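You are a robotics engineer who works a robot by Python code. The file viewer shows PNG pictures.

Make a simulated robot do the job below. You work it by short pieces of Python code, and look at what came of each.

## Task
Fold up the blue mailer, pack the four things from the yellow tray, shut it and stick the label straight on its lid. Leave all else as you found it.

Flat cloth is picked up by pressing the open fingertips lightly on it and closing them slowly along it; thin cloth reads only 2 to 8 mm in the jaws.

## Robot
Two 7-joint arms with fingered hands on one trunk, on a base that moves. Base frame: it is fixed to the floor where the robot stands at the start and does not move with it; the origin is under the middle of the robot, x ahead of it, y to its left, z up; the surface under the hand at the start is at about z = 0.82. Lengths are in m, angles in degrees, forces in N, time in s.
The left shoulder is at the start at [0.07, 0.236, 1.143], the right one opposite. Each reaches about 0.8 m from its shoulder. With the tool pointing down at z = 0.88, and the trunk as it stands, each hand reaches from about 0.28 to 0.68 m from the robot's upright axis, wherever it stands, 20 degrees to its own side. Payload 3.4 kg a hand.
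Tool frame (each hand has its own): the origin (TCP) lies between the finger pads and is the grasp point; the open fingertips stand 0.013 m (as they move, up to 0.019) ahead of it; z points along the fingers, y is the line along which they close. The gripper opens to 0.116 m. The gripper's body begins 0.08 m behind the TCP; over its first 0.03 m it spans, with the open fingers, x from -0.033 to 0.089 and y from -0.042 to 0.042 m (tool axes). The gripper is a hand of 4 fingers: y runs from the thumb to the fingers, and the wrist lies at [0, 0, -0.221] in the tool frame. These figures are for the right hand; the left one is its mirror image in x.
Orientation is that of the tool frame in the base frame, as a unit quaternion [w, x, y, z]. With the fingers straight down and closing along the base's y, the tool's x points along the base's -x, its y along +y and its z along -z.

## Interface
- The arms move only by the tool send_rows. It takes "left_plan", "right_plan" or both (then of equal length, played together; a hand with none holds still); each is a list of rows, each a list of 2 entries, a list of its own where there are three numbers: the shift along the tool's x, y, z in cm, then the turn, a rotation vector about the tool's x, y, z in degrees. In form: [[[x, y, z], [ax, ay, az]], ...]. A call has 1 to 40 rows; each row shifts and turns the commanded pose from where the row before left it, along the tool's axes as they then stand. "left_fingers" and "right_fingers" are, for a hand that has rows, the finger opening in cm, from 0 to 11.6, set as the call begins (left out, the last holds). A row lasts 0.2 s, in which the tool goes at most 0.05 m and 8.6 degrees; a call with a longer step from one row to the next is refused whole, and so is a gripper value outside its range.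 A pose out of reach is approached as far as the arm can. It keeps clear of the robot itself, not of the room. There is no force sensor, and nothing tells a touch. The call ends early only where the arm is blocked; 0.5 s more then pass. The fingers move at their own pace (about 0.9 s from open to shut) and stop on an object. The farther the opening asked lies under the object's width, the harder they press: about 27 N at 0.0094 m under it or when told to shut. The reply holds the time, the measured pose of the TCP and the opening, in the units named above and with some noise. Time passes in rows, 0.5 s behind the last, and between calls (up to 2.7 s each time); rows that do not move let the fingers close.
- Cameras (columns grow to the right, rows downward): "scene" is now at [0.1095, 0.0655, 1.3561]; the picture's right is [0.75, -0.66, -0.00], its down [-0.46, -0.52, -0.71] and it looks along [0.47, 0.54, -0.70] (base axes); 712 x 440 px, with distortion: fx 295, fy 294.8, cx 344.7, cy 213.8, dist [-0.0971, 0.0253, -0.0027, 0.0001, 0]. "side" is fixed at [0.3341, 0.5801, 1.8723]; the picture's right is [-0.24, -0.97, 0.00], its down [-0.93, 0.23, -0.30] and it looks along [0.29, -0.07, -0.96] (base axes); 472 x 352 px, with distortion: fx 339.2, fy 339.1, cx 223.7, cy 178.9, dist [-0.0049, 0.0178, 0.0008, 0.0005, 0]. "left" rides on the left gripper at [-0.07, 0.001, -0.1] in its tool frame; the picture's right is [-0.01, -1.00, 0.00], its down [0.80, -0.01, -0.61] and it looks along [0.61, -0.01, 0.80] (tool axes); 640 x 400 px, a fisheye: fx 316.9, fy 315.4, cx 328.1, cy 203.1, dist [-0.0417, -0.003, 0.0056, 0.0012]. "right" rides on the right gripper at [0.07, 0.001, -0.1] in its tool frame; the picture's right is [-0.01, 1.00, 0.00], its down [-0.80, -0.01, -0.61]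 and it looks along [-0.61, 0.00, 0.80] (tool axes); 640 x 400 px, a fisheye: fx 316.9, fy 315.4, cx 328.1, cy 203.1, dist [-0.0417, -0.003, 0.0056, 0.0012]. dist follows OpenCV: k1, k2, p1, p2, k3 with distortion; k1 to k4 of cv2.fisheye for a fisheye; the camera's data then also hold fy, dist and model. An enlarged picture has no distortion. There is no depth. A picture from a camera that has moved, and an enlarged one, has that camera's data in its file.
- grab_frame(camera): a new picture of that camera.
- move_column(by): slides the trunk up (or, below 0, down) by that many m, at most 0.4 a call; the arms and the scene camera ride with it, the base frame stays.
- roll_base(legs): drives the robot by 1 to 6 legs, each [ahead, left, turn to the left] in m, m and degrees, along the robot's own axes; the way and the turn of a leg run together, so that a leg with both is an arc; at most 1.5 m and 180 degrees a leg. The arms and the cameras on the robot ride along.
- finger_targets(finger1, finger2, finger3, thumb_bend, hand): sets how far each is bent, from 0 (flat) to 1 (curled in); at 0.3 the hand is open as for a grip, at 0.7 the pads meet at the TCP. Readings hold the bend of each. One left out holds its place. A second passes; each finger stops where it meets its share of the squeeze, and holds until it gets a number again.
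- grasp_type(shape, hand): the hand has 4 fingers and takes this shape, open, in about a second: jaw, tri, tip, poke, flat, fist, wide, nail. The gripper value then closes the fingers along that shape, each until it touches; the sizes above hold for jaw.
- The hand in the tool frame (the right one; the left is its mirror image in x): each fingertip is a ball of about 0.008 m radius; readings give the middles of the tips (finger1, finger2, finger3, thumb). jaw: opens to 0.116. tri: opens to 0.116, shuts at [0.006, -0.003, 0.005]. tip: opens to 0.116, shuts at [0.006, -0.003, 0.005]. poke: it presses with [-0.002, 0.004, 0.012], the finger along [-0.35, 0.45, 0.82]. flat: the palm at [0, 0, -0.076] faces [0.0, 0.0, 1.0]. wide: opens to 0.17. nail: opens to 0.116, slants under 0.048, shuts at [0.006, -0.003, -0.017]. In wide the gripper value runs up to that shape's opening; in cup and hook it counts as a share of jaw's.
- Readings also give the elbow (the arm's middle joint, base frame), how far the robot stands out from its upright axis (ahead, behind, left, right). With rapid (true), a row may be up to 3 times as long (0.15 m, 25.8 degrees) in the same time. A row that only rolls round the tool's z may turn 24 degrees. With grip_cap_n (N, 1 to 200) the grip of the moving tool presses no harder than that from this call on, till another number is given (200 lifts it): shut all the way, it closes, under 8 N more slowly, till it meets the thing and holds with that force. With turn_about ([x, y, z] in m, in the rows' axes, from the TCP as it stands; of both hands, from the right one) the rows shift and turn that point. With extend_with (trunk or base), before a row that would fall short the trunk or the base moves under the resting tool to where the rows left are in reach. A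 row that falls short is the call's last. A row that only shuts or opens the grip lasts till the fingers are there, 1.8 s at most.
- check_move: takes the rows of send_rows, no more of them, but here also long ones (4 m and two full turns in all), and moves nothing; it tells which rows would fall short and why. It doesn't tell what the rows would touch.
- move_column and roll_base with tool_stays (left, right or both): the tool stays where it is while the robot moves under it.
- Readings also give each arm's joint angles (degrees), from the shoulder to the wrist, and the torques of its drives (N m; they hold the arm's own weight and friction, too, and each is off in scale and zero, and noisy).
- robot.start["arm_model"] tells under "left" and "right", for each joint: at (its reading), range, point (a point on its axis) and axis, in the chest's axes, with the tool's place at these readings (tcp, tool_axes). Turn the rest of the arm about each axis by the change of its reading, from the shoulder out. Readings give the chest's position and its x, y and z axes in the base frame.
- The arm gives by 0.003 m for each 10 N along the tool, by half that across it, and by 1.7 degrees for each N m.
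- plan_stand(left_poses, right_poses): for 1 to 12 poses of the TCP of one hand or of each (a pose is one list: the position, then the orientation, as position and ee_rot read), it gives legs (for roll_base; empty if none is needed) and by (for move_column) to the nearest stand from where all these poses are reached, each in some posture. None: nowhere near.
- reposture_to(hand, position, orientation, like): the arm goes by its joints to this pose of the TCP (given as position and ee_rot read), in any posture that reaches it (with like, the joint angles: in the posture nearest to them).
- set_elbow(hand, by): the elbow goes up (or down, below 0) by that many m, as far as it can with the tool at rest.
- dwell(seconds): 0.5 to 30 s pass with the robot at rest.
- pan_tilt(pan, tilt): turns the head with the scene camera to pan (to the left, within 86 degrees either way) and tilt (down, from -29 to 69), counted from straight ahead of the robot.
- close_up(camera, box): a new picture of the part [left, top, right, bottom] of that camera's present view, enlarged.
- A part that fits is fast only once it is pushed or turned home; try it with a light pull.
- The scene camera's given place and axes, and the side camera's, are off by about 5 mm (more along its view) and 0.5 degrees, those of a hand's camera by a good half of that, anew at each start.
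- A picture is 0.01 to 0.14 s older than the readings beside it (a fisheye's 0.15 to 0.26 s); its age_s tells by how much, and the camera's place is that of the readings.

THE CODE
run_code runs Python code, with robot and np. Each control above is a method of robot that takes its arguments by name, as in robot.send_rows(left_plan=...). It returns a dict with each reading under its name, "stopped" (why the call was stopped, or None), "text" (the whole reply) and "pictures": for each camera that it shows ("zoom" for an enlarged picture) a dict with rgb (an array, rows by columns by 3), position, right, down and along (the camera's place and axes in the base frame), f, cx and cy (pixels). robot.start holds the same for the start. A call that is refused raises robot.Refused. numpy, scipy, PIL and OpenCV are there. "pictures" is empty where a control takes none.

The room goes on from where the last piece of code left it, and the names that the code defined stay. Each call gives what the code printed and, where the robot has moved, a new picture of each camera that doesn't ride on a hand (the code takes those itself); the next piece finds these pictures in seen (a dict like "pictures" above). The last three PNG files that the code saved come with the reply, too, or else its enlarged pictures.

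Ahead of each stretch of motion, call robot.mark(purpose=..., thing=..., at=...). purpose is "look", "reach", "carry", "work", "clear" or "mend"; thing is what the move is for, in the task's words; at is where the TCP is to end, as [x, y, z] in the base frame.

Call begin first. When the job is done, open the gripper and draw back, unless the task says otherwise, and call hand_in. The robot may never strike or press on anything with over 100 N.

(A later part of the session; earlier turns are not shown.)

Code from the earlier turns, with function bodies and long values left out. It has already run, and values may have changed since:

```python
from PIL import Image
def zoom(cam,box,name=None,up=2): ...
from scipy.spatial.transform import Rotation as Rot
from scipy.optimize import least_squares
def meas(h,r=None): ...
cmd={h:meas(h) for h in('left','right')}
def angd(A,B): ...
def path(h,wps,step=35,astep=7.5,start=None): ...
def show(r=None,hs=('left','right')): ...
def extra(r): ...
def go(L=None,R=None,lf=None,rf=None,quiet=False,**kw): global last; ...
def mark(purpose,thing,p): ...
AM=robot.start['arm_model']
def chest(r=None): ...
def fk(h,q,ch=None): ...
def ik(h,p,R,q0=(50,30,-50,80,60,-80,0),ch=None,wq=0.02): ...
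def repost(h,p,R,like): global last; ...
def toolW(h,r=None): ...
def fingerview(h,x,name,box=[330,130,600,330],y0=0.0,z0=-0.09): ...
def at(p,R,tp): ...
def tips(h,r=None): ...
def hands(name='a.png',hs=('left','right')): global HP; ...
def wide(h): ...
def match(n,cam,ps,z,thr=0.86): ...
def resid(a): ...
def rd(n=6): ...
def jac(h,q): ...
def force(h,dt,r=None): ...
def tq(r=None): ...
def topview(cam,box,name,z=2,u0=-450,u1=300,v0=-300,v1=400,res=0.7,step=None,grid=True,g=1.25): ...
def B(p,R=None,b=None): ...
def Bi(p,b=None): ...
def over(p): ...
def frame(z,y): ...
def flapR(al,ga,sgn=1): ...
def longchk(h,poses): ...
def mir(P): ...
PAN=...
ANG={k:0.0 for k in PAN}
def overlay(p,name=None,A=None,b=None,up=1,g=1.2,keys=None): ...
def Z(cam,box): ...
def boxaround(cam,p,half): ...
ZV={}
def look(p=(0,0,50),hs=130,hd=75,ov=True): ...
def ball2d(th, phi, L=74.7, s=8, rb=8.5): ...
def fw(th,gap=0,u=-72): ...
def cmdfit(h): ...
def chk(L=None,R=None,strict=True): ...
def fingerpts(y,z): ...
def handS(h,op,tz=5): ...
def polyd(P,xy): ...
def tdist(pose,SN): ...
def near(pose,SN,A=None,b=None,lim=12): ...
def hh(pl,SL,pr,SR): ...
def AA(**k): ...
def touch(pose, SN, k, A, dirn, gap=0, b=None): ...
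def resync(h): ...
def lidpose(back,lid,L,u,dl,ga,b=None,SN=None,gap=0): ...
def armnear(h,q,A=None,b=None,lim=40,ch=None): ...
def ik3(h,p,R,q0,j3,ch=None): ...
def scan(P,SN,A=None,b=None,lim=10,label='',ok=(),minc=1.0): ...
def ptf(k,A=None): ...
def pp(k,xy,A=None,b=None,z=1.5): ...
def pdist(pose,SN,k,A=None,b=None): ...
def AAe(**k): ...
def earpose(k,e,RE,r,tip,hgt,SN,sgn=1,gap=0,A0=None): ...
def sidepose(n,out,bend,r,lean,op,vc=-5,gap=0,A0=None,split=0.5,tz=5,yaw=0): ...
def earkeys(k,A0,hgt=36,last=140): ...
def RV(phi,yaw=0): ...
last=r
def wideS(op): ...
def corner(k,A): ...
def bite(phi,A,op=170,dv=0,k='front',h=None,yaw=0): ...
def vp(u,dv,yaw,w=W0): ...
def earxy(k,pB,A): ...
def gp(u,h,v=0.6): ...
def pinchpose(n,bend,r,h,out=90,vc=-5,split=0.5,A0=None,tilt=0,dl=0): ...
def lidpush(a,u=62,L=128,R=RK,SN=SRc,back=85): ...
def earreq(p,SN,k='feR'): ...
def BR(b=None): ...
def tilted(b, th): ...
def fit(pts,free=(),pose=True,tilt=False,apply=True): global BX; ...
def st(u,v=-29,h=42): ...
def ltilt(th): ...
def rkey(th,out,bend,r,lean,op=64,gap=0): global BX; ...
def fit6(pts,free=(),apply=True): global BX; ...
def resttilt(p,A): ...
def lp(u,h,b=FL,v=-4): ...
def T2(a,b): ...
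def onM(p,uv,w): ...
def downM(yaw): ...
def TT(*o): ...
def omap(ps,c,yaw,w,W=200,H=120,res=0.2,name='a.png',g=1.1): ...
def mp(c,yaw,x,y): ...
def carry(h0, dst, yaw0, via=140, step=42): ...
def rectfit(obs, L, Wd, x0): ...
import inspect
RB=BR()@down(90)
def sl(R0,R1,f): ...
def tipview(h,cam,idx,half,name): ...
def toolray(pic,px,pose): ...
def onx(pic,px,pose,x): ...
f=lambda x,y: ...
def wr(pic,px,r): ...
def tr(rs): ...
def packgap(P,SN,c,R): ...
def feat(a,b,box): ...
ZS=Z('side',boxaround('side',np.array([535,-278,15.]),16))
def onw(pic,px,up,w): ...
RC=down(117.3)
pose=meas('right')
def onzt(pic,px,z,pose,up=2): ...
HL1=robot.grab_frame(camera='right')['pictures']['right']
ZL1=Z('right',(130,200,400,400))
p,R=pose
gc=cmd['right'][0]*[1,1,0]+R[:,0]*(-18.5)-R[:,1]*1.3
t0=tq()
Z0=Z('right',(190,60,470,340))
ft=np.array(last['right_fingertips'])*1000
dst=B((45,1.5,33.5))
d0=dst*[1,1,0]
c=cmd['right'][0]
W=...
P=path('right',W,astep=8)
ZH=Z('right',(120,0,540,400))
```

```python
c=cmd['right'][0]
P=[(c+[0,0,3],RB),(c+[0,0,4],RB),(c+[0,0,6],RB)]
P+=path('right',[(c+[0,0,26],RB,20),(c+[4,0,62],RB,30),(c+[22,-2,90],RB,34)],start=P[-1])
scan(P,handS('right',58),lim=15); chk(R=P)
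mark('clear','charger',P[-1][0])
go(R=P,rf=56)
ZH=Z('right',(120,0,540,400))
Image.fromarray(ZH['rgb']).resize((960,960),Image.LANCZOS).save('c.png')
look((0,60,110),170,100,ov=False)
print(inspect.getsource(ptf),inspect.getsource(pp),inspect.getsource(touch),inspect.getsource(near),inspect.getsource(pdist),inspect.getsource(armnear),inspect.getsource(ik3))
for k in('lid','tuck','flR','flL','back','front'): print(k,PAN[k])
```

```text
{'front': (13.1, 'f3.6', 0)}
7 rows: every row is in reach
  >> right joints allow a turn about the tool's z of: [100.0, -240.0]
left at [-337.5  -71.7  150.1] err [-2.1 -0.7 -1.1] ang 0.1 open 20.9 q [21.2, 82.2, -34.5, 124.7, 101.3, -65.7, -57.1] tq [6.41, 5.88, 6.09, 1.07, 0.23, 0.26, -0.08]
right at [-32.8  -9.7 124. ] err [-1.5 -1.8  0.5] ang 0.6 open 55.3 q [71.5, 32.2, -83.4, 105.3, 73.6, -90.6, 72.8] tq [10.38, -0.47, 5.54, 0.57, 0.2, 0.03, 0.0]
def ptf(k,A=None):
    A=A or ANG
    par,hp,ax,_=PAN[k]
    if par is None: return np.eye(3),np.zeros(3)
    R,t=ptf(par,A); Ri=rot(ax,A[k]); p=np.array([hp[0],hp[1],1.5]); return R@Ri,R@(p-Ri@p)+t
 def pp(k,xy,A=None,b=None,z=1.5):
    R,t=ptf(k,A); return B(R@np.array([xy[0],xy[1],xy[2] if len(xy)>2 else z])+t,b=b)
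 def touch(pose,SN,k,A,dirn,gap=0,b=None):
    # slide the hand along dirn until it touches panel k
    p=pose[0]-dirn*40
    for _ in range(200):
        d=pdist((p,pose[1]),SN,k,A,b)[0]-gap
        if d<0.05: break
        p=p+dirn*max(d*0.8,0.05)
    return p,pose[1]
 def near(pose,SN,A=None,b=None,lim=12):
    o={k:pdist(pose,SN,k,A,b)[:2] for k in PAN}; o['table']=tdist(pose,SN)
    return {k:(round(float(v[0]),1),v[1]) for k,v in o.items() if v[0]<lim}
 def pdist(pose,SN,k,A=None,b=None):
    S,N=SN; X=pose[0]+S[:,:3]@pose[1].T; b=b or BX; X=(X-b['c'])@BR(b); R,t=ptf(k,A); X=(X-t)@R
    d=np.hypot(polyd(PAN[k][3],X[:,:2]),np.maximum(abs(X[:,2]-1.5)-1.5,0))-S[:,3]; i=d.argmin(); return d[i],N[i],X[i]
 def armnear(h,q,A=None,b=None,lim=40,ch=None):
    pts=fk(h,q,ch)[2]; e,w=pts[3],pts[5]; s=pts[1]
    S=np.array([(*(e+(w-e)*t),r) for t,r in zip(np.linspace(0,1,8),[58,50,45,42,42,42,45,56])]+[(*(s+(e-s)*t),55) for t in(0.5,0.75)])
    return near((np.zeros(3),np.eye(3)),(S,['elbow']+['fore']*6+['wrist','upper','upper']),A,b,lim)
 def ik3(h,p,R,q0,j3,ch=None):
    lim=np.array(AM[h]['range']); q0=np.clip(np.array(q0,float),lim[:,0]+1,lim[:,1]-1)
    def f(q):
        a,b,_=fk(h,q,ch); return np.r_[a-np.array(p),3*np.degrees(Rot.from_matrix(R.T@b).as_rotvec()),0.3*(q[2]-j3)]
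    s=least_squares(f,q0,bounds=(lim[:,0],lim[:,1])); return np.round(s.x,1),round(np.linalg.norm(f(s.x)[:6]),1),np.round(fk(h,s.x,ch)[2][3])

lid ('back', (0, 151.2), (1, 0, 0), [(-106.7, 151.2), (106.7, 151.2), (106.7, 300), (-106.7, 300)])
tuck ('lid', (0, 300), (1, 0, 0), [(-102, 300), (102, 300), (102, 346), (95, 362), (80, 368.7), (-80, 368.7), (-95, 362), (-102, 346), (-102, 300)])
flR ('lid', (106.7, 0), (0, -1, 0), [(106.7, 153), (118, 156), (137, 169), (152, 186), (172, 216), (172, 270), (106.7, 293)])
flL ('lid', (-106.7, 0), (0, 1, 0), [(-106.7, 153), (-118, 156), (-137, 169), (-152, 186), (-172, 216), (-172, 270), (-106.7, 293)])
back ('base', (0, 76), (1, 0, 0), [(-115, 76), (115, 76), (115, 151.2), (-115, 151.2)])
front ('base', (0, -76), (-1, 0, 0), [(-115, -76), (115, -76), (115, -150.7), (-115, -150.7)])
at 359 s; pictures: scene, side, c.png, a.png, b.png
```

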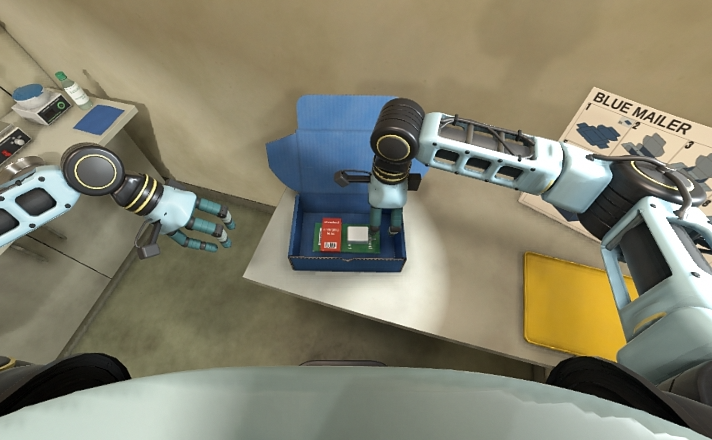

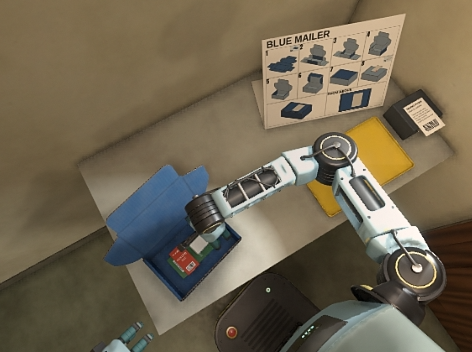

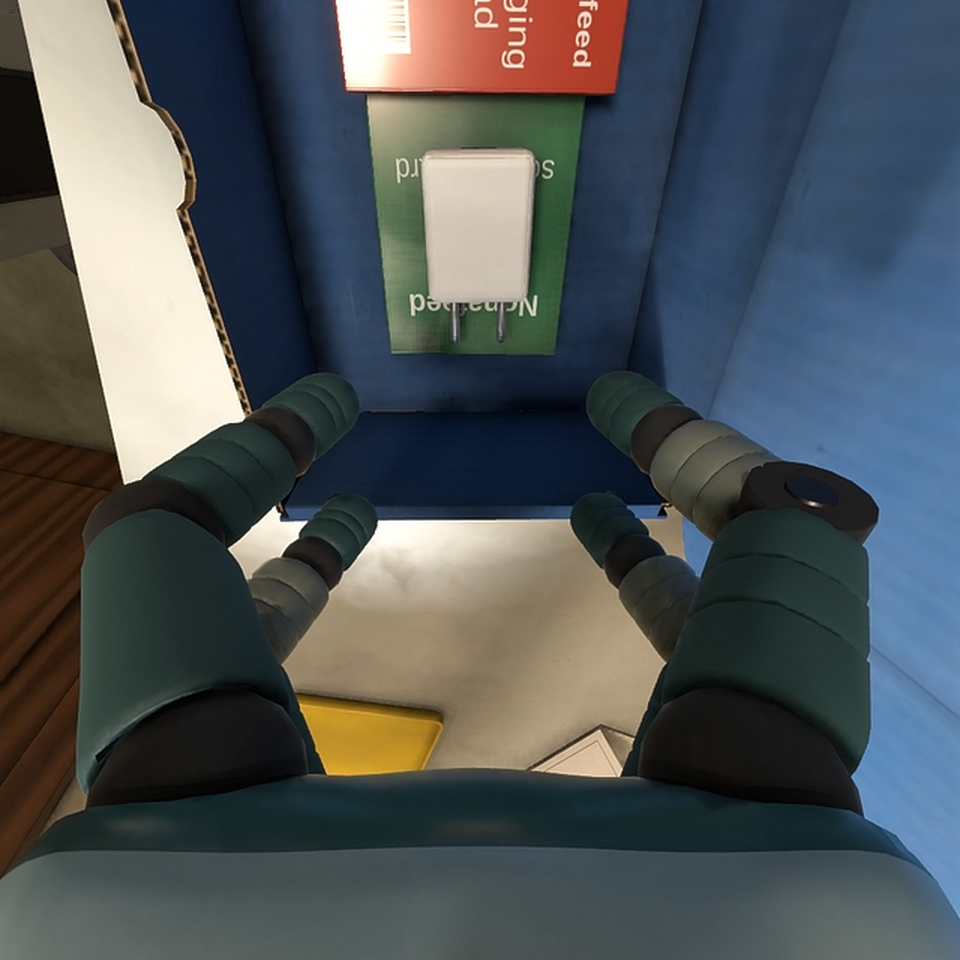

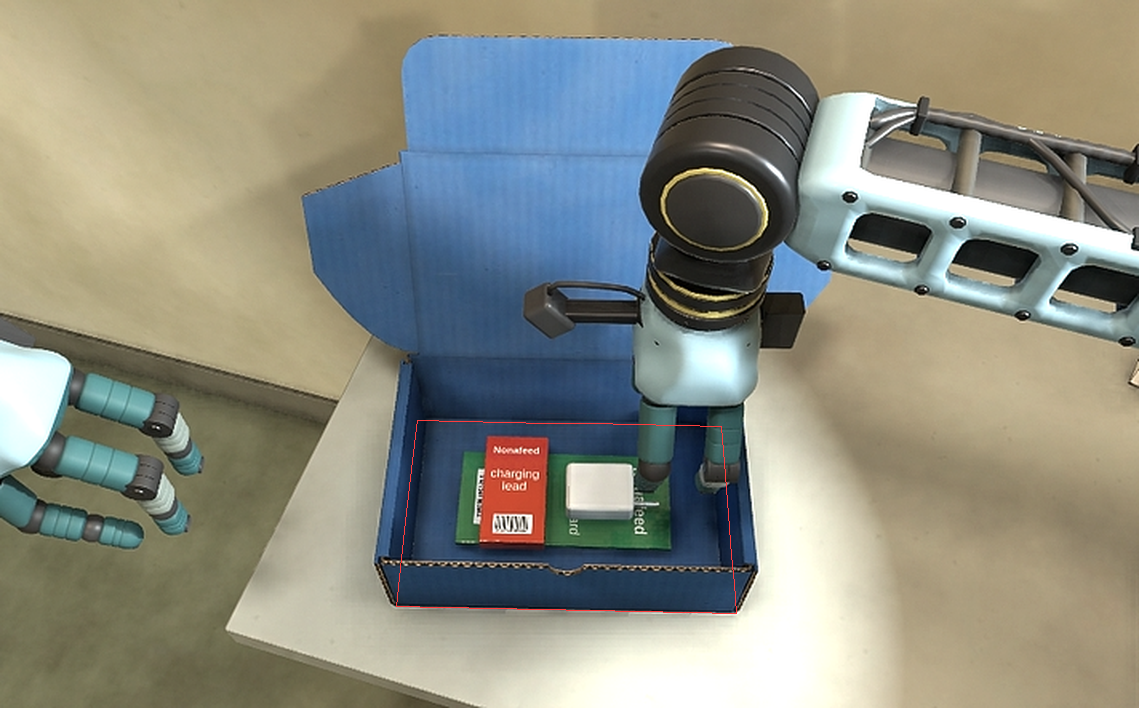

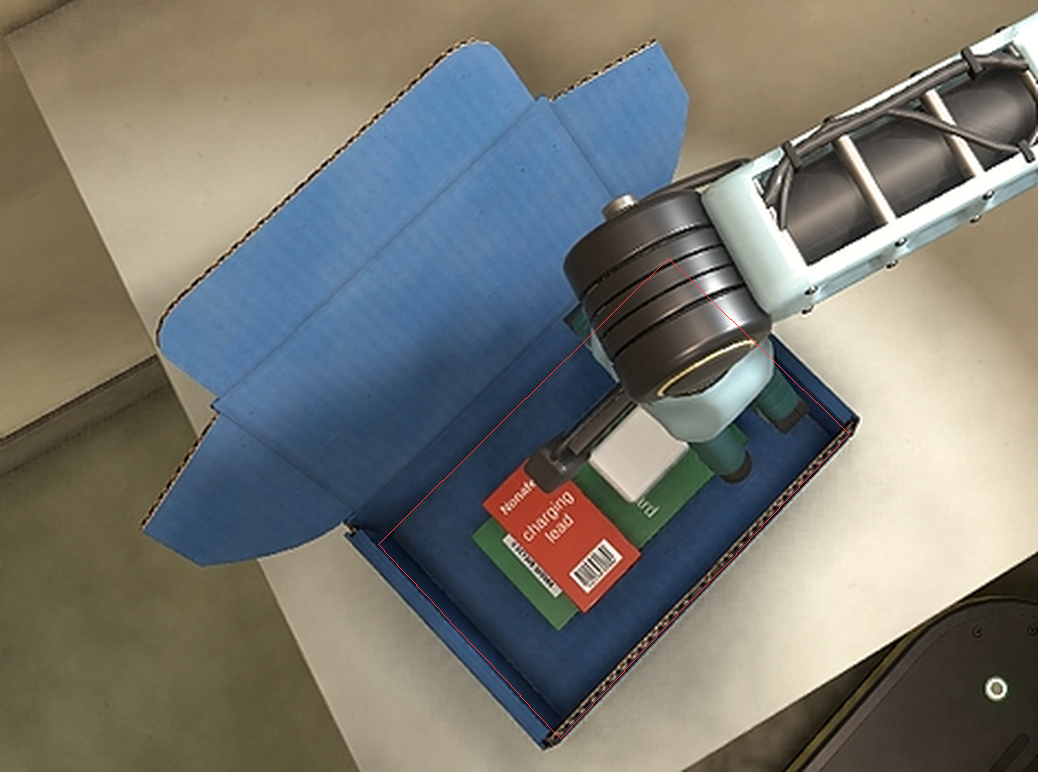

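```python
zoom('side',(258,10,410,132),'a.png',3)
ZV['scene']=Z('scene',boxaround('scene',B((0,60,110)),170))
fit([('side','tuck',(-80,368.7),(183,300)),('side','tuck',(80,368.7),(452,52)),('side','lid',(-106.7,300),(215,403)),('side','lid',(106.7,300),(540,98)),('side','flR',(172,270),(655,42)),('side','flR',(172,216),(688,100)),('side','flL',(-172,270),(141,527)),('side','flL',(-172,216),(203,565)),
     ('scene','lid',(-106.7,300),(400,152)),('scene','flL',(-172,270),(302,195)),('scene','flL',(-172,216),(314,273))],free=('lid','tuck','flR','flL'),pose=False)
overlay(ZV['side'],'b.png',up=2.2)
print(ANG); print(AM['right']['range'],AM['left']['range'])
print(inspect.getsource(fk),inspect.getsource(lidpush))
```

```text
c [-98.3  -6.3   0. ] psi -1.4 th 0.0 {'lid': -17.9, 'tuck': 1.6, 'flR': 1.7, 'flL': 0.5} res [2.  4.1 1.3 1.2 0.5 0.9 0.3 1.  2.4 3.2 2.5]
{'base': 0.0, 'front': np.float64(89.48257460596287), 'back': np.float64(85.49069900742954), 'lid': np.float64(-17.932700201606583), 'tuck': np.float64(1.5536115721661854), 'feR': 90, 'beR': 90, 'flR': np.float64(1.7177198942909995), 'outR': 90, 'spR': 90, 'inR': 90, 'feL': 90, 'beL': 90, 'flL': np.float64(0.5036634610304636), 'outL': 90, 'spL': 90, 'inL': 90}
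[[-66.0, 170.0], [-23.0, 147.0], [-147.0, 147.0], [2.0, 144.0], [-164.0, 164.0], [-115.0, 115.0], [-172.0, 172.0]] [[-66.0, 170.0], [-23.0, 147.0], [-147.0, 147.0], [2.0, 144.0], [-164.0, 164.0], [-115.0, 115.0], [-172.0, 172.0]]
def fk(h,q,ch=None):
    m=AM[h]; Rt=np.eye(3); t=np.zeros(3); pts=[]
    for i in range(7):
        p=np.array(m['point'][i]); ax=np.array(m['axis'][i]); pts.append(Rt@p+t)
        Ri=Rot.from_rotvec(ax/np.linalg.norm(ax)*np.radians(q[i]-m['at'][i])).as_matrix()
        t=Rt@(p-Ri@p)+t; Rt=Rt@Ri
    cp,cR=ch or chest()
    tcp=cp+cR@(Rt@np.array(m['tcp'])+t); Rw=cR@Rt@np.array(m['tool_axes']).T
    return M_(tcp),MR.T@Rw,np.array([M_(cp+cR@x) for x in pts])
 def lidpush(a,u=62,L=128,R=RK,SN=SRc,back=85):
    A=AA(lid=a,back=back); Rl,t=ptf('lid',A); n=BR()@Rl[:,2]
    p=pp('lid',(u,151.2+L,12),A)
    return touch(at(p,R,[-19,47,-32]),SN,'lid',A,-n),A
at 359 s; pictures: a.png, b.png
```

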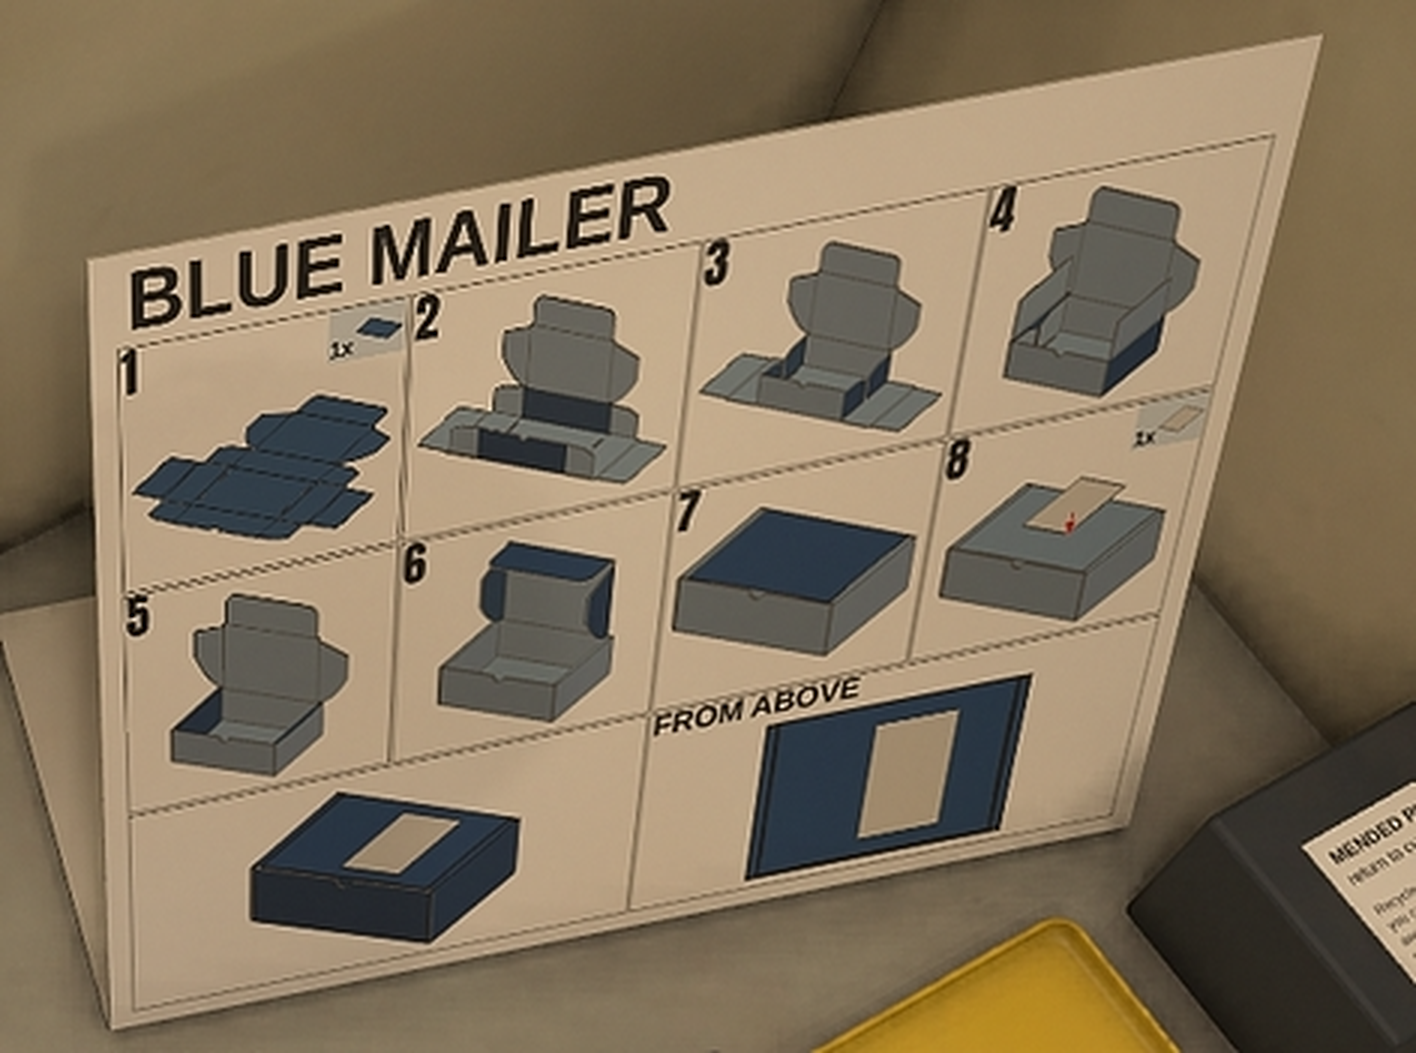

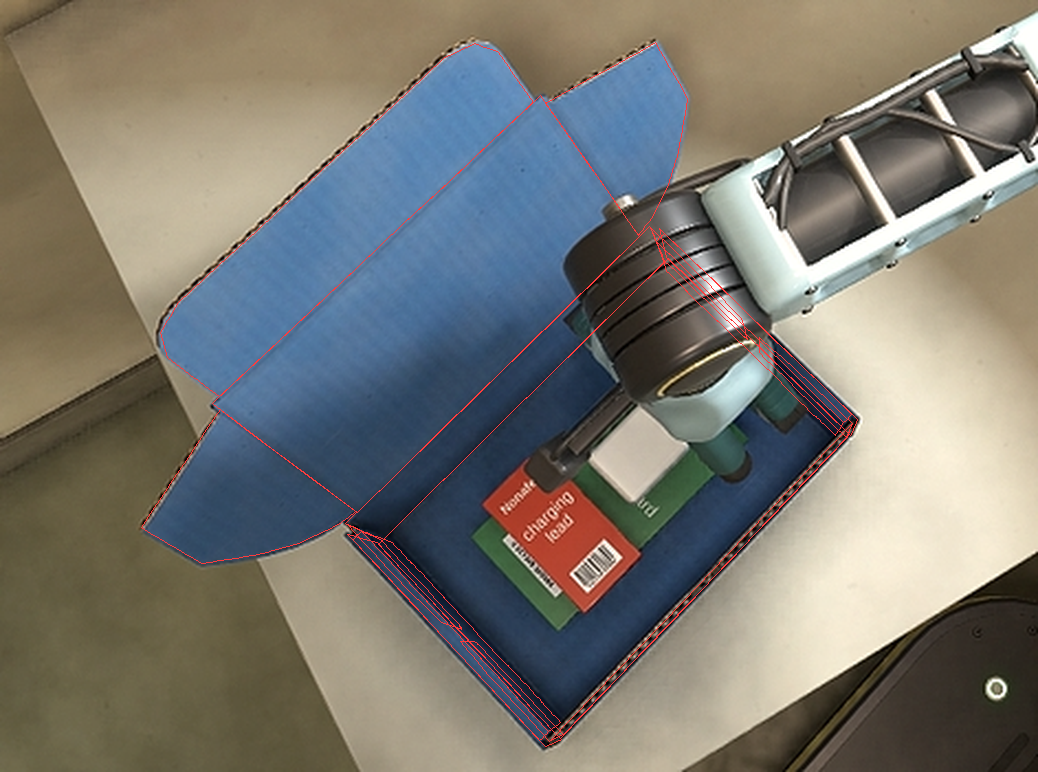

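```python
def handN(h,op):
    S,N=handS(h,op); S=list(map(tuple,S)); N=list(N); sx=1 if h=='right' else -1
    y=op/2+8; sg_=np.radians(46-0.77*y); dep=8.3*(np.cos(sg_)+np.sin(sg_)); out=8.3*(np.cos(sg_)-np.sin(sg_))
    for nm,x,sy in(('f1',19,1),('f2',-19,1),('f3',-19,-1),('th',19,-1)):
        for dx in(-3,3): S.append((x*sx+dx,(y+out)*sy,4.7+dep,1.5)); N.append(nm+'.nail')
    return np.array(S,float),N
SNh={h:handN(h,4) for h in('left','right')}
def flapR(h,a,gam=8,beta=20,cam=1,b=None):
    sg_=1 if h=='right' else -1
    Rl=BR(b)@ptf('lid',AA(lid=a))[0]; U,S_,Nn=Rl[:,0]*sg_,Rl[:,1],Rl[:,2]
    g_,b_=np.radians(gam),np.radians(beta)
    z=-U*np.cos(g_)*np.cos(b_)-Nn*np.sin(g_)-S_*np.sin(b_)*np.cos(g_)
    x=-Nn*cam*sg_; x=x-z*(x@z); x/=np.linalg.norm(x)
    return np.stack([x,np.cross(z,x),z],1),U,S_,Nn
def flappose(h,a,f,d,s,gap=0,gam=8,beta=20,cam=1,ar=None,b=None):
    sg_=1 if h=='right' else -1; k='flR' if sg_>0 else 'flL'
    R,U,S_,Nn=flapR(h,a if ar is None else ar,gam,beta,cam,b); A=AA(lid=a,flR=f,flL=f)
    tp=np.array([19*np.sign(R[:,0]@Nn),10*np.sign(R[:,1]@S_),5])
    n=BR(b)@ptf(k,A)[0][:,2]
    p=pp(k,(sg_*(106.7+d),151.2+s,-8),A,b)
    return touch(at(p,R,tp),SNh[h],k,A,n,gap,b),A
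a0=ANG['lid']
KEY=[(a0,0,55,108),(a0+10,25,54,108),(a0+17,50,52,109),(a0+21,75,50,110),(a0+24,98,47,111),(30,98,47,111),(60,98,47,111)]
for h,q0 in(('right',[40,60,-60,90,90,-60,60]),('left',[20,70,-30,100,100,-60,60])):
  for cam in(1,-1):
    print(h,cam); q=q0
    for a,f,d,s in KEY:
        ps,A=flappose(h,a,f,d,s,cam=cam)
        best=None
        for j3 in(-100,-70,-40,0,40,70):
            for qq in (q,np.r_[q[:6],-q[6]]):
                r=ik3(h,ps[0],ps[1],qq,j3)
                m=np.min(np.minimum(r[0]-np.array(AM[h]['range'])[:,0],np.array(AM[h]['range'])[:,1]-r[0]))
                if r[1]<1 and (best is None or m>best[0]): best=(m,r)
        print(' ',round(a),f,ps[0].round(0),near(ps,SNh[h],A,lim=15),best and (best[1][0].round(0).tolist(),best[1][2].tolist()))
        if best: q=best[1][0]
```

```text
right 1
  -18 0 [ 78. 137. 159.] {'flR': (0.0, 'f3.13')} ([74.0, 38.0, -100.0, 43.0, -12.0, 77.0, -89.0], [275.0, -149.0, 356.0])
  -8 25 [ 75.  97. 174.] {'flR': (0.0, 'f3.16')} ([56.0, 54.0, -70.0, 71.0, -33.0, 66.0, -86.0], [331.0, -212.0, 332.0])
  -1 50 [ 64.  68. 179.] {'flR': (0.0, 'f3.nail')} ([53.0, 62.0, -70.0, 85.0, -31.0, 57.0, -91.0], [353.0, -242.0, 340.0])
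  3 75 [ 47.  48. 180.] {'flR': (0.0, 'f3.nail')} ([50.0, 65.0, -70.0, 93.0, -31.0, 51.0, -95.0], [362.0, -256.0, 343.0])
  6 98 [ 28.  39. 180.] {'lid': (3.8, 'th.nail'), 'flR': (0.0, 'th.nail')} ([73.0, 66.0, -100.0, 98.0, -14.0, 42.0, -109.0], [365.0, -242.0, 381.0])
  30 98 [ 27.   0. 157.] {'lid': (3.8, 'th.nail'), 'flR': (0.0, 'th.nail')} ([13.0, 66.0, -40.0, 108.0, -35.0, 38.0, -125.0], [368.0, -321.0, 305.0])
  60 98 [ 26. -31. 110.] {'lid': (3.8, 'th.nail'), 'feR': (12.1, 'f2.16'), 'flR': (0.0, 'th.nail'), 'outR': (4.3, 'f2.16'), 'spR': (3.2, 'f2.16'), 'inR': (6.6, 'f2.nail')} ([49.0, 69.0, -100.0, 103.0, 26.0, 42.0, 146.0], [371.0, -281.0, 340.0])
right -1
  -18 0 [ 78. 137. 159.] {'flR': (0.0, 'f1.13')} ([52.0, 32.0, -40.0, 43.0, 118.0, -87.0, -75.0], [256.0, -166.0, 293.0])
  -8 25 [ 75.  97. 174.] {'flR': (0.0, 'f1.16')} ([40.0, 46.0, -40.0, 71.0, 126.0, -74.0, -76.0], [311.0, -224.0, 284.0])
  -1 50 [ 64.  68. 179.] {'flR': (0.0, 'f1.nail')} ([33.0, 54.0, -40.0, 85.0, 130.0, -65.0, -81.0], [336.0, -256.0, 290.0])
  3 75 [ 47.  48. 180.] {'flR': (0.0, 'f1.nail')} ([29.0, 58.0, -40.0, 93.0, 131.0, -58.0, -84.0], [346.0, -273.0, 293.0])
  6 98 [ 28.  39. 180.] {'lid': (3.8, 'f2.nail'), 'flR': (0.0, 'f2.nail')} ([27.0, 58.0, -40.0, 98.0, 129.0, -54.0, -85.0], [347.0, -279.0, 291.0])
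  30 98 [ 27.   0. 157.] {'lid': (3.8, 'f2.nail'), 'flR': (0.0, 'f2.nail')} ([-6.0, 30.0, -0.0, 108.0, 101.0, -67.0, -102.0], [263.0, -367.0, 187.0])
  60 98 [ 26. -31. 110.] {'lid': (3.8, 'f2.nail'), 'feR': (12.1, 'th.16'), 'flR': (0.0, 'f2.nail'), 'outR': (4.3, 'th.16'), 'spR': (3.2, 'th.16'), 'inR': (6.6, 'th.nail')} ([-17.0, 26.0, 0.0, 103.0, 113.0, -62.0, -152.0], [246.0, -414.0, 182.0])
left 1
  -18 0 [-267.  146.  159.] {'flL': (0.0, 'f3.13')} ([74.0, 33.0, -100.0, 39.0, -12.0, 78.0, -89.0], [-473.0, -132.0, 353.0])
  -8 25 [-266.  105.  174.] {'flL': (0.0, 'f3.16')} ([58.0, 50.0, -70.0, 69.0, -35.0, 67.0, -84.0], [-537.0, -192.0, 328.0])
  -1 50 [-257.   76.  179.] {'flL': (0.0, 'f3.nail')} ([54.0, 57.0, -70.0, 83.0, -34.0, 58.0, -90.0], [-562.0, -221.0, 334.0])
  3 75 [-241.   55.  180.] {'flL': (0.0, 'f3.nail')} ([52.0, 61.0, -70.0, 92.0, -34.0, 51.0, -93.0], [-572.0, -235.0, 336.0])
  6 98 [-222.   45.  180.] {'lid': (3.8, 'th.nail'), 'flL': (0.0, 'th.nail')} ([50.0, 61.0, -70.0, 96.0, -35.0, 46.0, -94.0], [-573.0, -239.0, 334.0])
  30 98 [-223.    6.  157.] {'lid': (3.8, 'th.nail'), 'flL': (0.0, 'th.nail')} ([15.0, 61.0, -40.0, 107.0, -42.0, 40.0, -120.0], [-577.0, -305.0, 288.0])
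  60 98 [-224.  -24.  110.] {'lid': (3.8, 'th.nail'), 'feL': (12.1, 'f2.16'), 'flL': (0.0, 'th.nail'), 'outL': (4.3, 'f2.16'), 'spL': (3.2, 'f2.16'), 'inL': (6.6, 'f2.nail')} ([50.0, 66.0, -100.0, 102.0, 25.0, 40.0, 147.0], [-585.0, -262.0, 334.0])
left -1
  -18 0 [-267.  146.  159.] {'flL': (0.0, 'f1.13')} ([54.0, 27.0, -40.0, 39.0, 116.0, -88.0, -76.0], [-455.0, -148.0, 296.0])
  -8 25 [-266.  105.  174.] {'flL': (0.0, 'f1.16')} ([42.0, 42.0, -40.0, 69.0, 122.0, -76.0, -76.0], [-515.0, -204.0, 278.0])
  -1 50 [-257.   76.  179.] {'flL': (0.0, 'f1.nail')} ([35.0, 49.0, -40.0, 83.0, 126.0, -66.0, -80.0], [-542.0, -236.0, 280.0])
  3 75 [-241.   55.  180.] {'flL': (0.0, 'f1.nail')} ([31.0, 53.0, -40.0, 92.0, 126.0, -60.0, -82.0], [-553.0, -254.0, 281.0])
  6 98 [-222.   45.  180.] {'lid': (3.8, 'f2.nail'), 'flL': (0.0, 'f2.nail')} ([28.0, 53.0, -40.0, 96.0, 125.0, -55.0, -82.0], [-554.0, -260.0, 278.0])
  30 98 [-223.    6.  157.] {'lid': (3.8, 'f2.nail'), 'flL': (0.0, 'f2.nail')} ([-3.0, 24.0, 0.0, 107.0, 95.0, -72.0, -101.0], [-457.0, -350.0, 174.0])
  60 98 [-224.  -24.  110.] {'lid': (3.8, 'f2.nail'), 'feL': (12.1, 'th.16'), 'flL': (0.0, 'f2.nail'), 'outL': (4.3, 'th.16'), 'spL': (3.2, 'th.16'), 'inL': (6.6, 'th.nail')} ([-14.0, 21.0, 0.0, 102.0, 107.0, -66.0, -149.0], [-446.0, -400.0, 171.0])
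at 359 s; pictures: none, as the robot has not moved
```

```python
def FP(h,a,f,d,s,gap=0,b=None): return flappose(h,a,f,d,s,gap=gap,gam=4+14*min(f,98)/98,beta=22,cam=1,b=b)
def cardgap(X,r):
    o=np.array([360,103,0.]); e1=np.array([334,-248,0.]); L1=np.linalg.norm(e1); e1/=L1; e2=np.array([434,222,267.])-o; e2-=e1*(e2@e1); L2=np.linalg.norm(e2); e2/=L2
    Y=X-o; a=np.clip(Y@e1,0,L1); b_=np.clip(Y@e2,0,L2); return (np.linalg.norm(Y-np.outer(a,e1)-np.outer(b_,e2),axis=1)-r).min()
APP={}
NR=20
for h in('left','right'):
    sg_=1 if h=='right' else -1
    T,A=FP(h,a0,0,54,108,gap=7); q0=np.array(last[h+'_joint angles']); qT=ik3(h,T[0],T[1],[52,32,-45,43,118,-87,104],-50)[0]; print(h,T[0].round(0),qT)
    c=cmd[h][0]; U=BR()[:,0]*sg_; V=BR()[:,1]
    if h=='right': wp=[c,np.array([30,-8,146.]),np.array([118,40,166.]),T[0]+U*46-V*14+[0,0,3],T[0]+U*30+V*6,T[0]]
    else: wp=[c,np.array([-330,20,160.]),T[0]+U*48-V*22+[0,0,3],T[0]+U*30+V*6,T[0]]
    wp=np.array(wp); L=np.r_[0,np.cumsum(np.linalg.norm(np.diff(wp,axis=0),axis=1))]
    t=np.linspace(0,1,NR+1)[1:]; e=0.55*t+0.45*(3*t*t-2*t**3)
    pos=np.stack([np.interp(e*L[-1],L,wp[:,i]) for i in range(3)],1)
    pos[1:-1]=0.25*pos[:-2]+0.5*pos[1:-1]+0.25*pos[2:]
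    R0=cmd[h][1]; Rs=[]
    for tt in np.minimum(t*NR/(NR-0),1):
        Rq=fk(h,q0+(qT-q0)*tt)[1]
        e0=Rot.from_matrix(R0@fk(h,q0)[1].T).as_rotvec(); e1=Rot.from_matrix(T[1]@fk(h,qT)[1].T).as_rotvec()
        Rs.append(Rot.from_rotvec(e0*(1-tt)+e1*tt).as_matrix()@Rq)
    P=list(zip(pos,Rs)); APP[h]=P
    print(' steps',np.round([angd(a[1],b[1]) for a,b in zip([cmd[h]]+P[:-1],P)],1).max(),np.round([np.linalg.norm(a[0]-b[0]) for a,b in zip([cmd[h]]+P[:-1],P)],1).max())
    scan(P,SNh[h],lim=30,minc=-99,label=h)
    if h=='right':
        q=q0
        for i,p in enumerate(P):
            q=ik3(h,p[0],p[1],q,q0[2]+(qT[2]-q0[2])*(i+1)/NR)[0]
            if i%3==1: pts=fk(h,q)[2]; print('  ',i,q.round(0),round(cardgap(np.array([pts[3],pts[5],(pts[3]+pts[5])/2]),56)),round(cardgap(p[0]+SNh[h][0][:,:3]@p[1].T,SNh[h][0][:,3])),armnear(h,q))
SW=[(a0+da,f,d,108+3*f/98) for da,f,d in((0,0,54),(3,7,54),(6,15,54),(9,24,54),(12,34,53),(15,44,52),(17,54,51),(19,64,50),(21,74,49),(23,84,48),(25,92,47),(27,98,46))]
TP=[(a,98,46,112) for a in(15,22,29,36,43,49,54,58)]
SWP={h:[FP(h,*k) for k in SW+TP] for h in('left','right')}
for h in SWP:
    P=[p for p,A in SWP[h]]; scan(P,SNh[h],A=[A for p,A in SWP[h]],lim=25,minc=-99,label=h)
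    print([pdist(p,SNh[h],'flR' if h=='right' else 'flL',A)[1] for p,A in SWP[h]])
    print(np.round([angd(a[1],b[1]) for a,b in zip(P[:-1],P[1:])],1).max(),np.round([np.linalg.norm(a[0]-b[0]) for a,b in zip(P[:-1],P[1:])],1))
chk(L=APP['left']+[p for p,A in SWP['left']],R=APP['right']+[p for p,A in SWP['right']],strict=False)
```

```text
left [-265.  152.  156.] [ 66.9  17.1 -50.   11.4 118.9 -96.3  92.7]
 steps 11.2 16.3
left {'flL': (7.1, 'f3.13', 18)}
right [ 76. 144. 156.] [ 63.9  22.9 -50.   18.8 121.  -95.8  95.1]
 steps 6.4 18.8
right {'flR': (8.8, 'f3.13', 19)}
   1 [ 70.  36. -80. 103.  79. -92.  77.] 333 375 {}
   4 [ 69.  43. -75. 101.  89. -92.  82.] 327 333 {}
   7 [ 67.  48. -70.  90.  98. -93.  83.] 284 282 {}
   10 [ 65.  47. -65.  73. 106. -96.  82.] 198 198 {}
   13 [  68.   33.  -60.   41.  109. -101.   80.] 133 133 {}
   16 [  72.   21.  -55.   11.  110. -101.   80.] 102 96 {}
   19 [  69.   17.  -50.    4.  118. -100.   89.] 93 93 {}
left {'flL': (0.0, 'f3.13', 0), 'lid': (8.2, 'th.nail', 11), 'outL': (8.9, 'f2.15', 19), 'spL': (8.3, 'f2.15', 19), 'feL': (16.8, 'f2.15', 19), 'inL': (11.5, 'f2.16', 19)}
['f3.13', 'f3.13', 'f3.16', 'f3.16', 'f3.nail', 'f3.nail', 'f3.nail', 'f3.nail', 'f3.nail', 'f3.nail', 'f3.nail', 'f3.nail', 'f3.nail', 'f3.nail', 'f3.nail', 'f3.nail', 'f3.nail', 'f3.nail', 'f3.nail', 'f3.nail']
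7.0 [12.9 13.7 14.1 13.7 12.9 11.  10.8 10.4 10.1  8.1  6.2 11.2 13.6 13.6
 13.6 13.6 11.6  9.7  7.8]
right {'flR': (0.0, 'f3.13', 0), 'lid': (8.2, 'th.nail', 11), 'outR': (8.9, 'f2.15', 19), 'spR': (8.3, 'f2.15', 19), 'feR': (16.8, 'f2.15', 19), 'inR': (11.5, 'f2.16', 19)}
['f3.13', 'f3.13', 'f3.16', 'f3.16', 'f3.nail', 'f3.nail', 'f3.nail', 'f3.nail', 'f3.nail', 'f3.nail', 'f3.nail', 'f3.nail', 'f3.nail', 'f3.nail', 'f3.nail', 'f3.nail', 'f3.nail', 'f3.nail', 'f3.nail', 'f3.nail']
7.0 [12.9 13.7 14.1 13.7 12.9 11.  10.8 10.4 10.1  8.1  6.2 11.2 13.6 13.6
 13.6 13.6 11.6  9.7  7.8]
40 rows: left hand would fall short: row 19, 20 (row 19: the arm is stretched; short by 0.004 m and 4.0 degrees; another posture of the arm reaches the last pose; with extend_with the robot looks for a place from which the rows are in reach) | right hand would fall short: row 16, 17, 18, 19 (row 16: the arm is stretched; short by 0.009 m and 3.0 degrees; another posture of the arm reaches the last pose; with extend_with the robot looks for a place from which the rows are in reach)
at 359 s; pictures: scene, side
```

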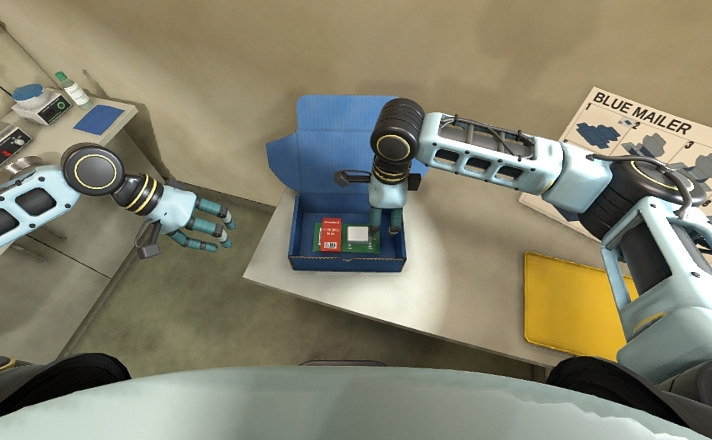

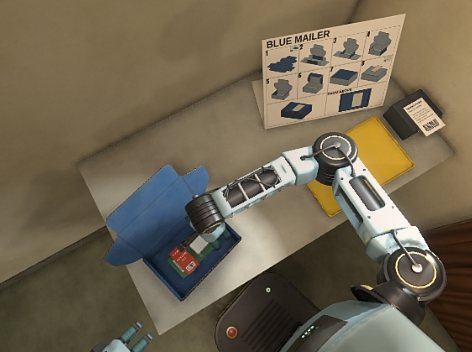

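```python
def FP(h,a,f,d,s,gap=0,b=None): return flappose(h,a,f,d,s,gap=gap,gam=15+3*min(f,98)/98,beta=24,cam=1,b=b)
NR=26
for h in('left','right'):
    sg_=1 if h=='right' else -1
    T,A=FP(h,a0,0,54,108,gap=6); q0=np.array(last[h+'_joint angles']); qT=ik3(h,T[0],T[1],[52,32,-45,43,118,-87,104],-50)[0]; print(h,T[0].round(0),qT)
    c=cmd[h][0]; U=BR()[:,0]*sg_; V=BR()[:,1]
    if h=='right': wp=[c,np.array([30,-8,146.]),np.array([112,40,166.]),T[0]+U*40-V*24+[0,0,3],T[0]+U*26-V*1,T[0]]
    else: wp=[c,np.array([-326,20,160.]),T[0]+U*42-V*28+[0,0,3],T[0]+U*26-V*1,T[0]]
    wp=np.array(wp); L=np.r_[0,np.cumsum(np.linalg.norm(np.diff(wp,axis=0),axis=1))]
    t=np.linspace(0,1,NR+1)[1:]; e=0.55*t+0.45*(3*t*t-2*t**3)
    pos=np.stack([np.interp(e*L[-1],L,wp[:,i]) for i in range(3)],1)
    pos[1:-1]=0.25*pos[:-2]+0.5*pos[1:-1]+0.25*pos[2:]
    R0=cmd[h][1]; Rs=[]
    for tt in np.minimum(t*NR/(NR-(1 if h=='left' else 5)),1):
        Rq=fk(h,q0+(qT-q0)*tt)[1]
        e0=Rot.from_matrix(R0@fk(h,q0)[1].T).as_rotvec(); e1=Rot.from_matrix(T[1]@fk(h,qT)[1].T).as_rotvec()
        Rs.append(Rot.from_rotvec(e0*(1-tt)+e1*tt).as_matrix()@Rq)
    P=list(zip(pos,Rs)); APP[h]=P
    print(' steps',np.round([angd(a[1],b[1]) for a,b in zip([cmd[h]]+P[:-1],P)],1).max(),np.round([np.linalg.norm(a[0]-b[0]) for a,b in zip([cmd[h]]+P[:-1],P)],1).max())
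    scan(P,SNh[h],lim=30,minc=-99,label=h)
SWP={h:[FP(h,*k) for k in SW+TP] for h in('left','right')}
for h in SWP:
    P=[p for p,A in SWP[h]]; scan(P,SNh[h],A=[A for p,A in SWP[h]],lim=25,minc=-99,label=h)
    print([pdist(p,SNh[h],'flR' if h=='right' else 'flL',A)[1] for p,A in SWP[h]])
chk(L=APP['left']+[p for p,A in SWP['left']],R=APP['right']+[p for p,A in SWP['right']],strict=False)
# quasi-static model of lid and flaps under the planned tip path
def sim(mu,kl=5.3,P=None):
    kf=5.7*140/230; th=[a0,0.]; fp=0.; out=[]
    Pp=[p for p,A in SWP['right']]; tip=lambda p:Bi(p[0]+p[1]@np.array([-19,-10,7.]))
    X=np.array([tip(p) for p in Pp]); X=np.stack([np.interp(np.arange(0,len(X)-1+1e-9,.2),np.arange(len(X)),X[:,i]) for i in range(3)],1)
    def loc(x,a,f):
        R,t=ptf('flR',AA(lid=a,flR=f)); return (x-t)@R
    a,f=a0,0.; anc=loc(X[0],a,f)[:2]; r=-loc(X[0],a,f)[2]
    for i,x in enumerate(X):
        for it in range(12):
            def E(v):
                l=loc(x,*v); pen=l[2]+r
                return np.r_[np.sqrt(kl*1e-3*57.3)*np.radians(v[0]-a0)*(1 if v[0]<10 else 0.85),np.sqrt(2*kf*0.5e-3*57.3)*np.radians(v[1]),np.sqrt(2*5e3)*1e-3*max(pen,0),np.sqrt(2*2e3)*1e-3*(l[:2]-anc)]
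            a,f=least_squares(E,[a,f]).x; l=loc(x,a,f); Nn=5*max(l[2]+r,0); dv=l[:2]-anc; Ft=2*np.linalg.norm(dv)
            if Ft<=mu*Nn+1e-3: break
            anc=l[:2]-dv*mu*Nn/Ft-0*dv
        if i%10==0: out.append((round(a),round(f),round(l[0]-106.7),round(l[1]-151.2)))
    return out
for mu in(0.5,0.8,1.3): print(mu,sim(mu))
```

```text
left [-268.  153.  158.] [ 53.9  35.4 -50.   52.7 120.2 -76.  109.5]
 steps 8.7 12.0
left {'flL': (6.5, 'f3.12', 25)}
right [ 79. 144. 158.] [ 52.2  39.9 -50.   55.7 122.4 -75.2 109.5]
 steps 6.1 13.9
right {'flR': (7.8, 'f3.12', 25)}
left {'flL': (0.0, 'f3.13', 0), 'lid': (8.0, 'th.nail', 11), 'outL': (9.4, 'f2.15', 19), 'spL': (8.7, 'f2.16', 19), 'feL': (17.1, 'f2.15', 19), 'inL': (11.9, 'f2.16', 19)}
['f3.13', 'f3.13', 'f3.13', 'f3.13', 'f3.16', 'f3.nail', 'f3.nail', 'f3.nail', 'f3.nail', 'f3.nail', 'f3.nail', 'f3.nail', 'f3.nail', 'f3.nail', 'f3.nail', 'f3.nail', 'f3.nail', 'f3.nail', 'f3.nail', 'f3.nail']
right {'flR': (0.0, 'f3.13', 0), 'lid': (8.0, 'th.nail', 11), 'outR': (9.4, 'f2.15', 19), 'spR': (8.7, 'f2.16', 19), 'feR': (17.1, 'f2.15', 19), 'inR': (11.9, 'f2.16', 19)}
['f3.13', 'f3.13', 'f3.13', 'f3.13', 'f3.16', 'f3.nail', 'f3.nail', 'f3.nail', 'f3.nail', 'f3.nail', 'f3.nail', 'f3.nail', 'f3.nail', 'f3.nail', 'f3.nail', 'f3.nail', 'f3.nail', 'f3.nail', 'f3.nail', 'f3.nail']
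46 rows: every row is in reach
0.5 [(-18, 0, 52, 107), (-7, 8, 52, 108), (6, 15, 46, 110), (19, 12, 36, 114), (29, 8, 23, 117), (36, 2, 10, 119), (44, 1, 6, 120), (58, 1, 6, 120), (72, 2, 6, 120), (83, 2, 6, 120)]
0.8 [(-18, 0, 52, 107), (-7, 7, 52, 108), (6, 15, 46, 110), (19, 11, 36, 114), (30, 6, 24, 117), (36, 0, 11, 119), (44, 0, 6, 120), (58, 0, 6, 120), (72, 0, 6, 120), (83, 0, 6, 120)]
1.3 [(-18, 0, 52, 107), (-7, 7, 52, 107), (6, 15, 46, 110), (20, 9, 36, 114), (30, 3, 24, 117), (37, -3, 12, 119), (44, -3, 7, 120), (58, -2, 7, 120), (72, -2, 7, 120), (83, -2, 6, 120)]
at 359 s; pictures: scene, side
```

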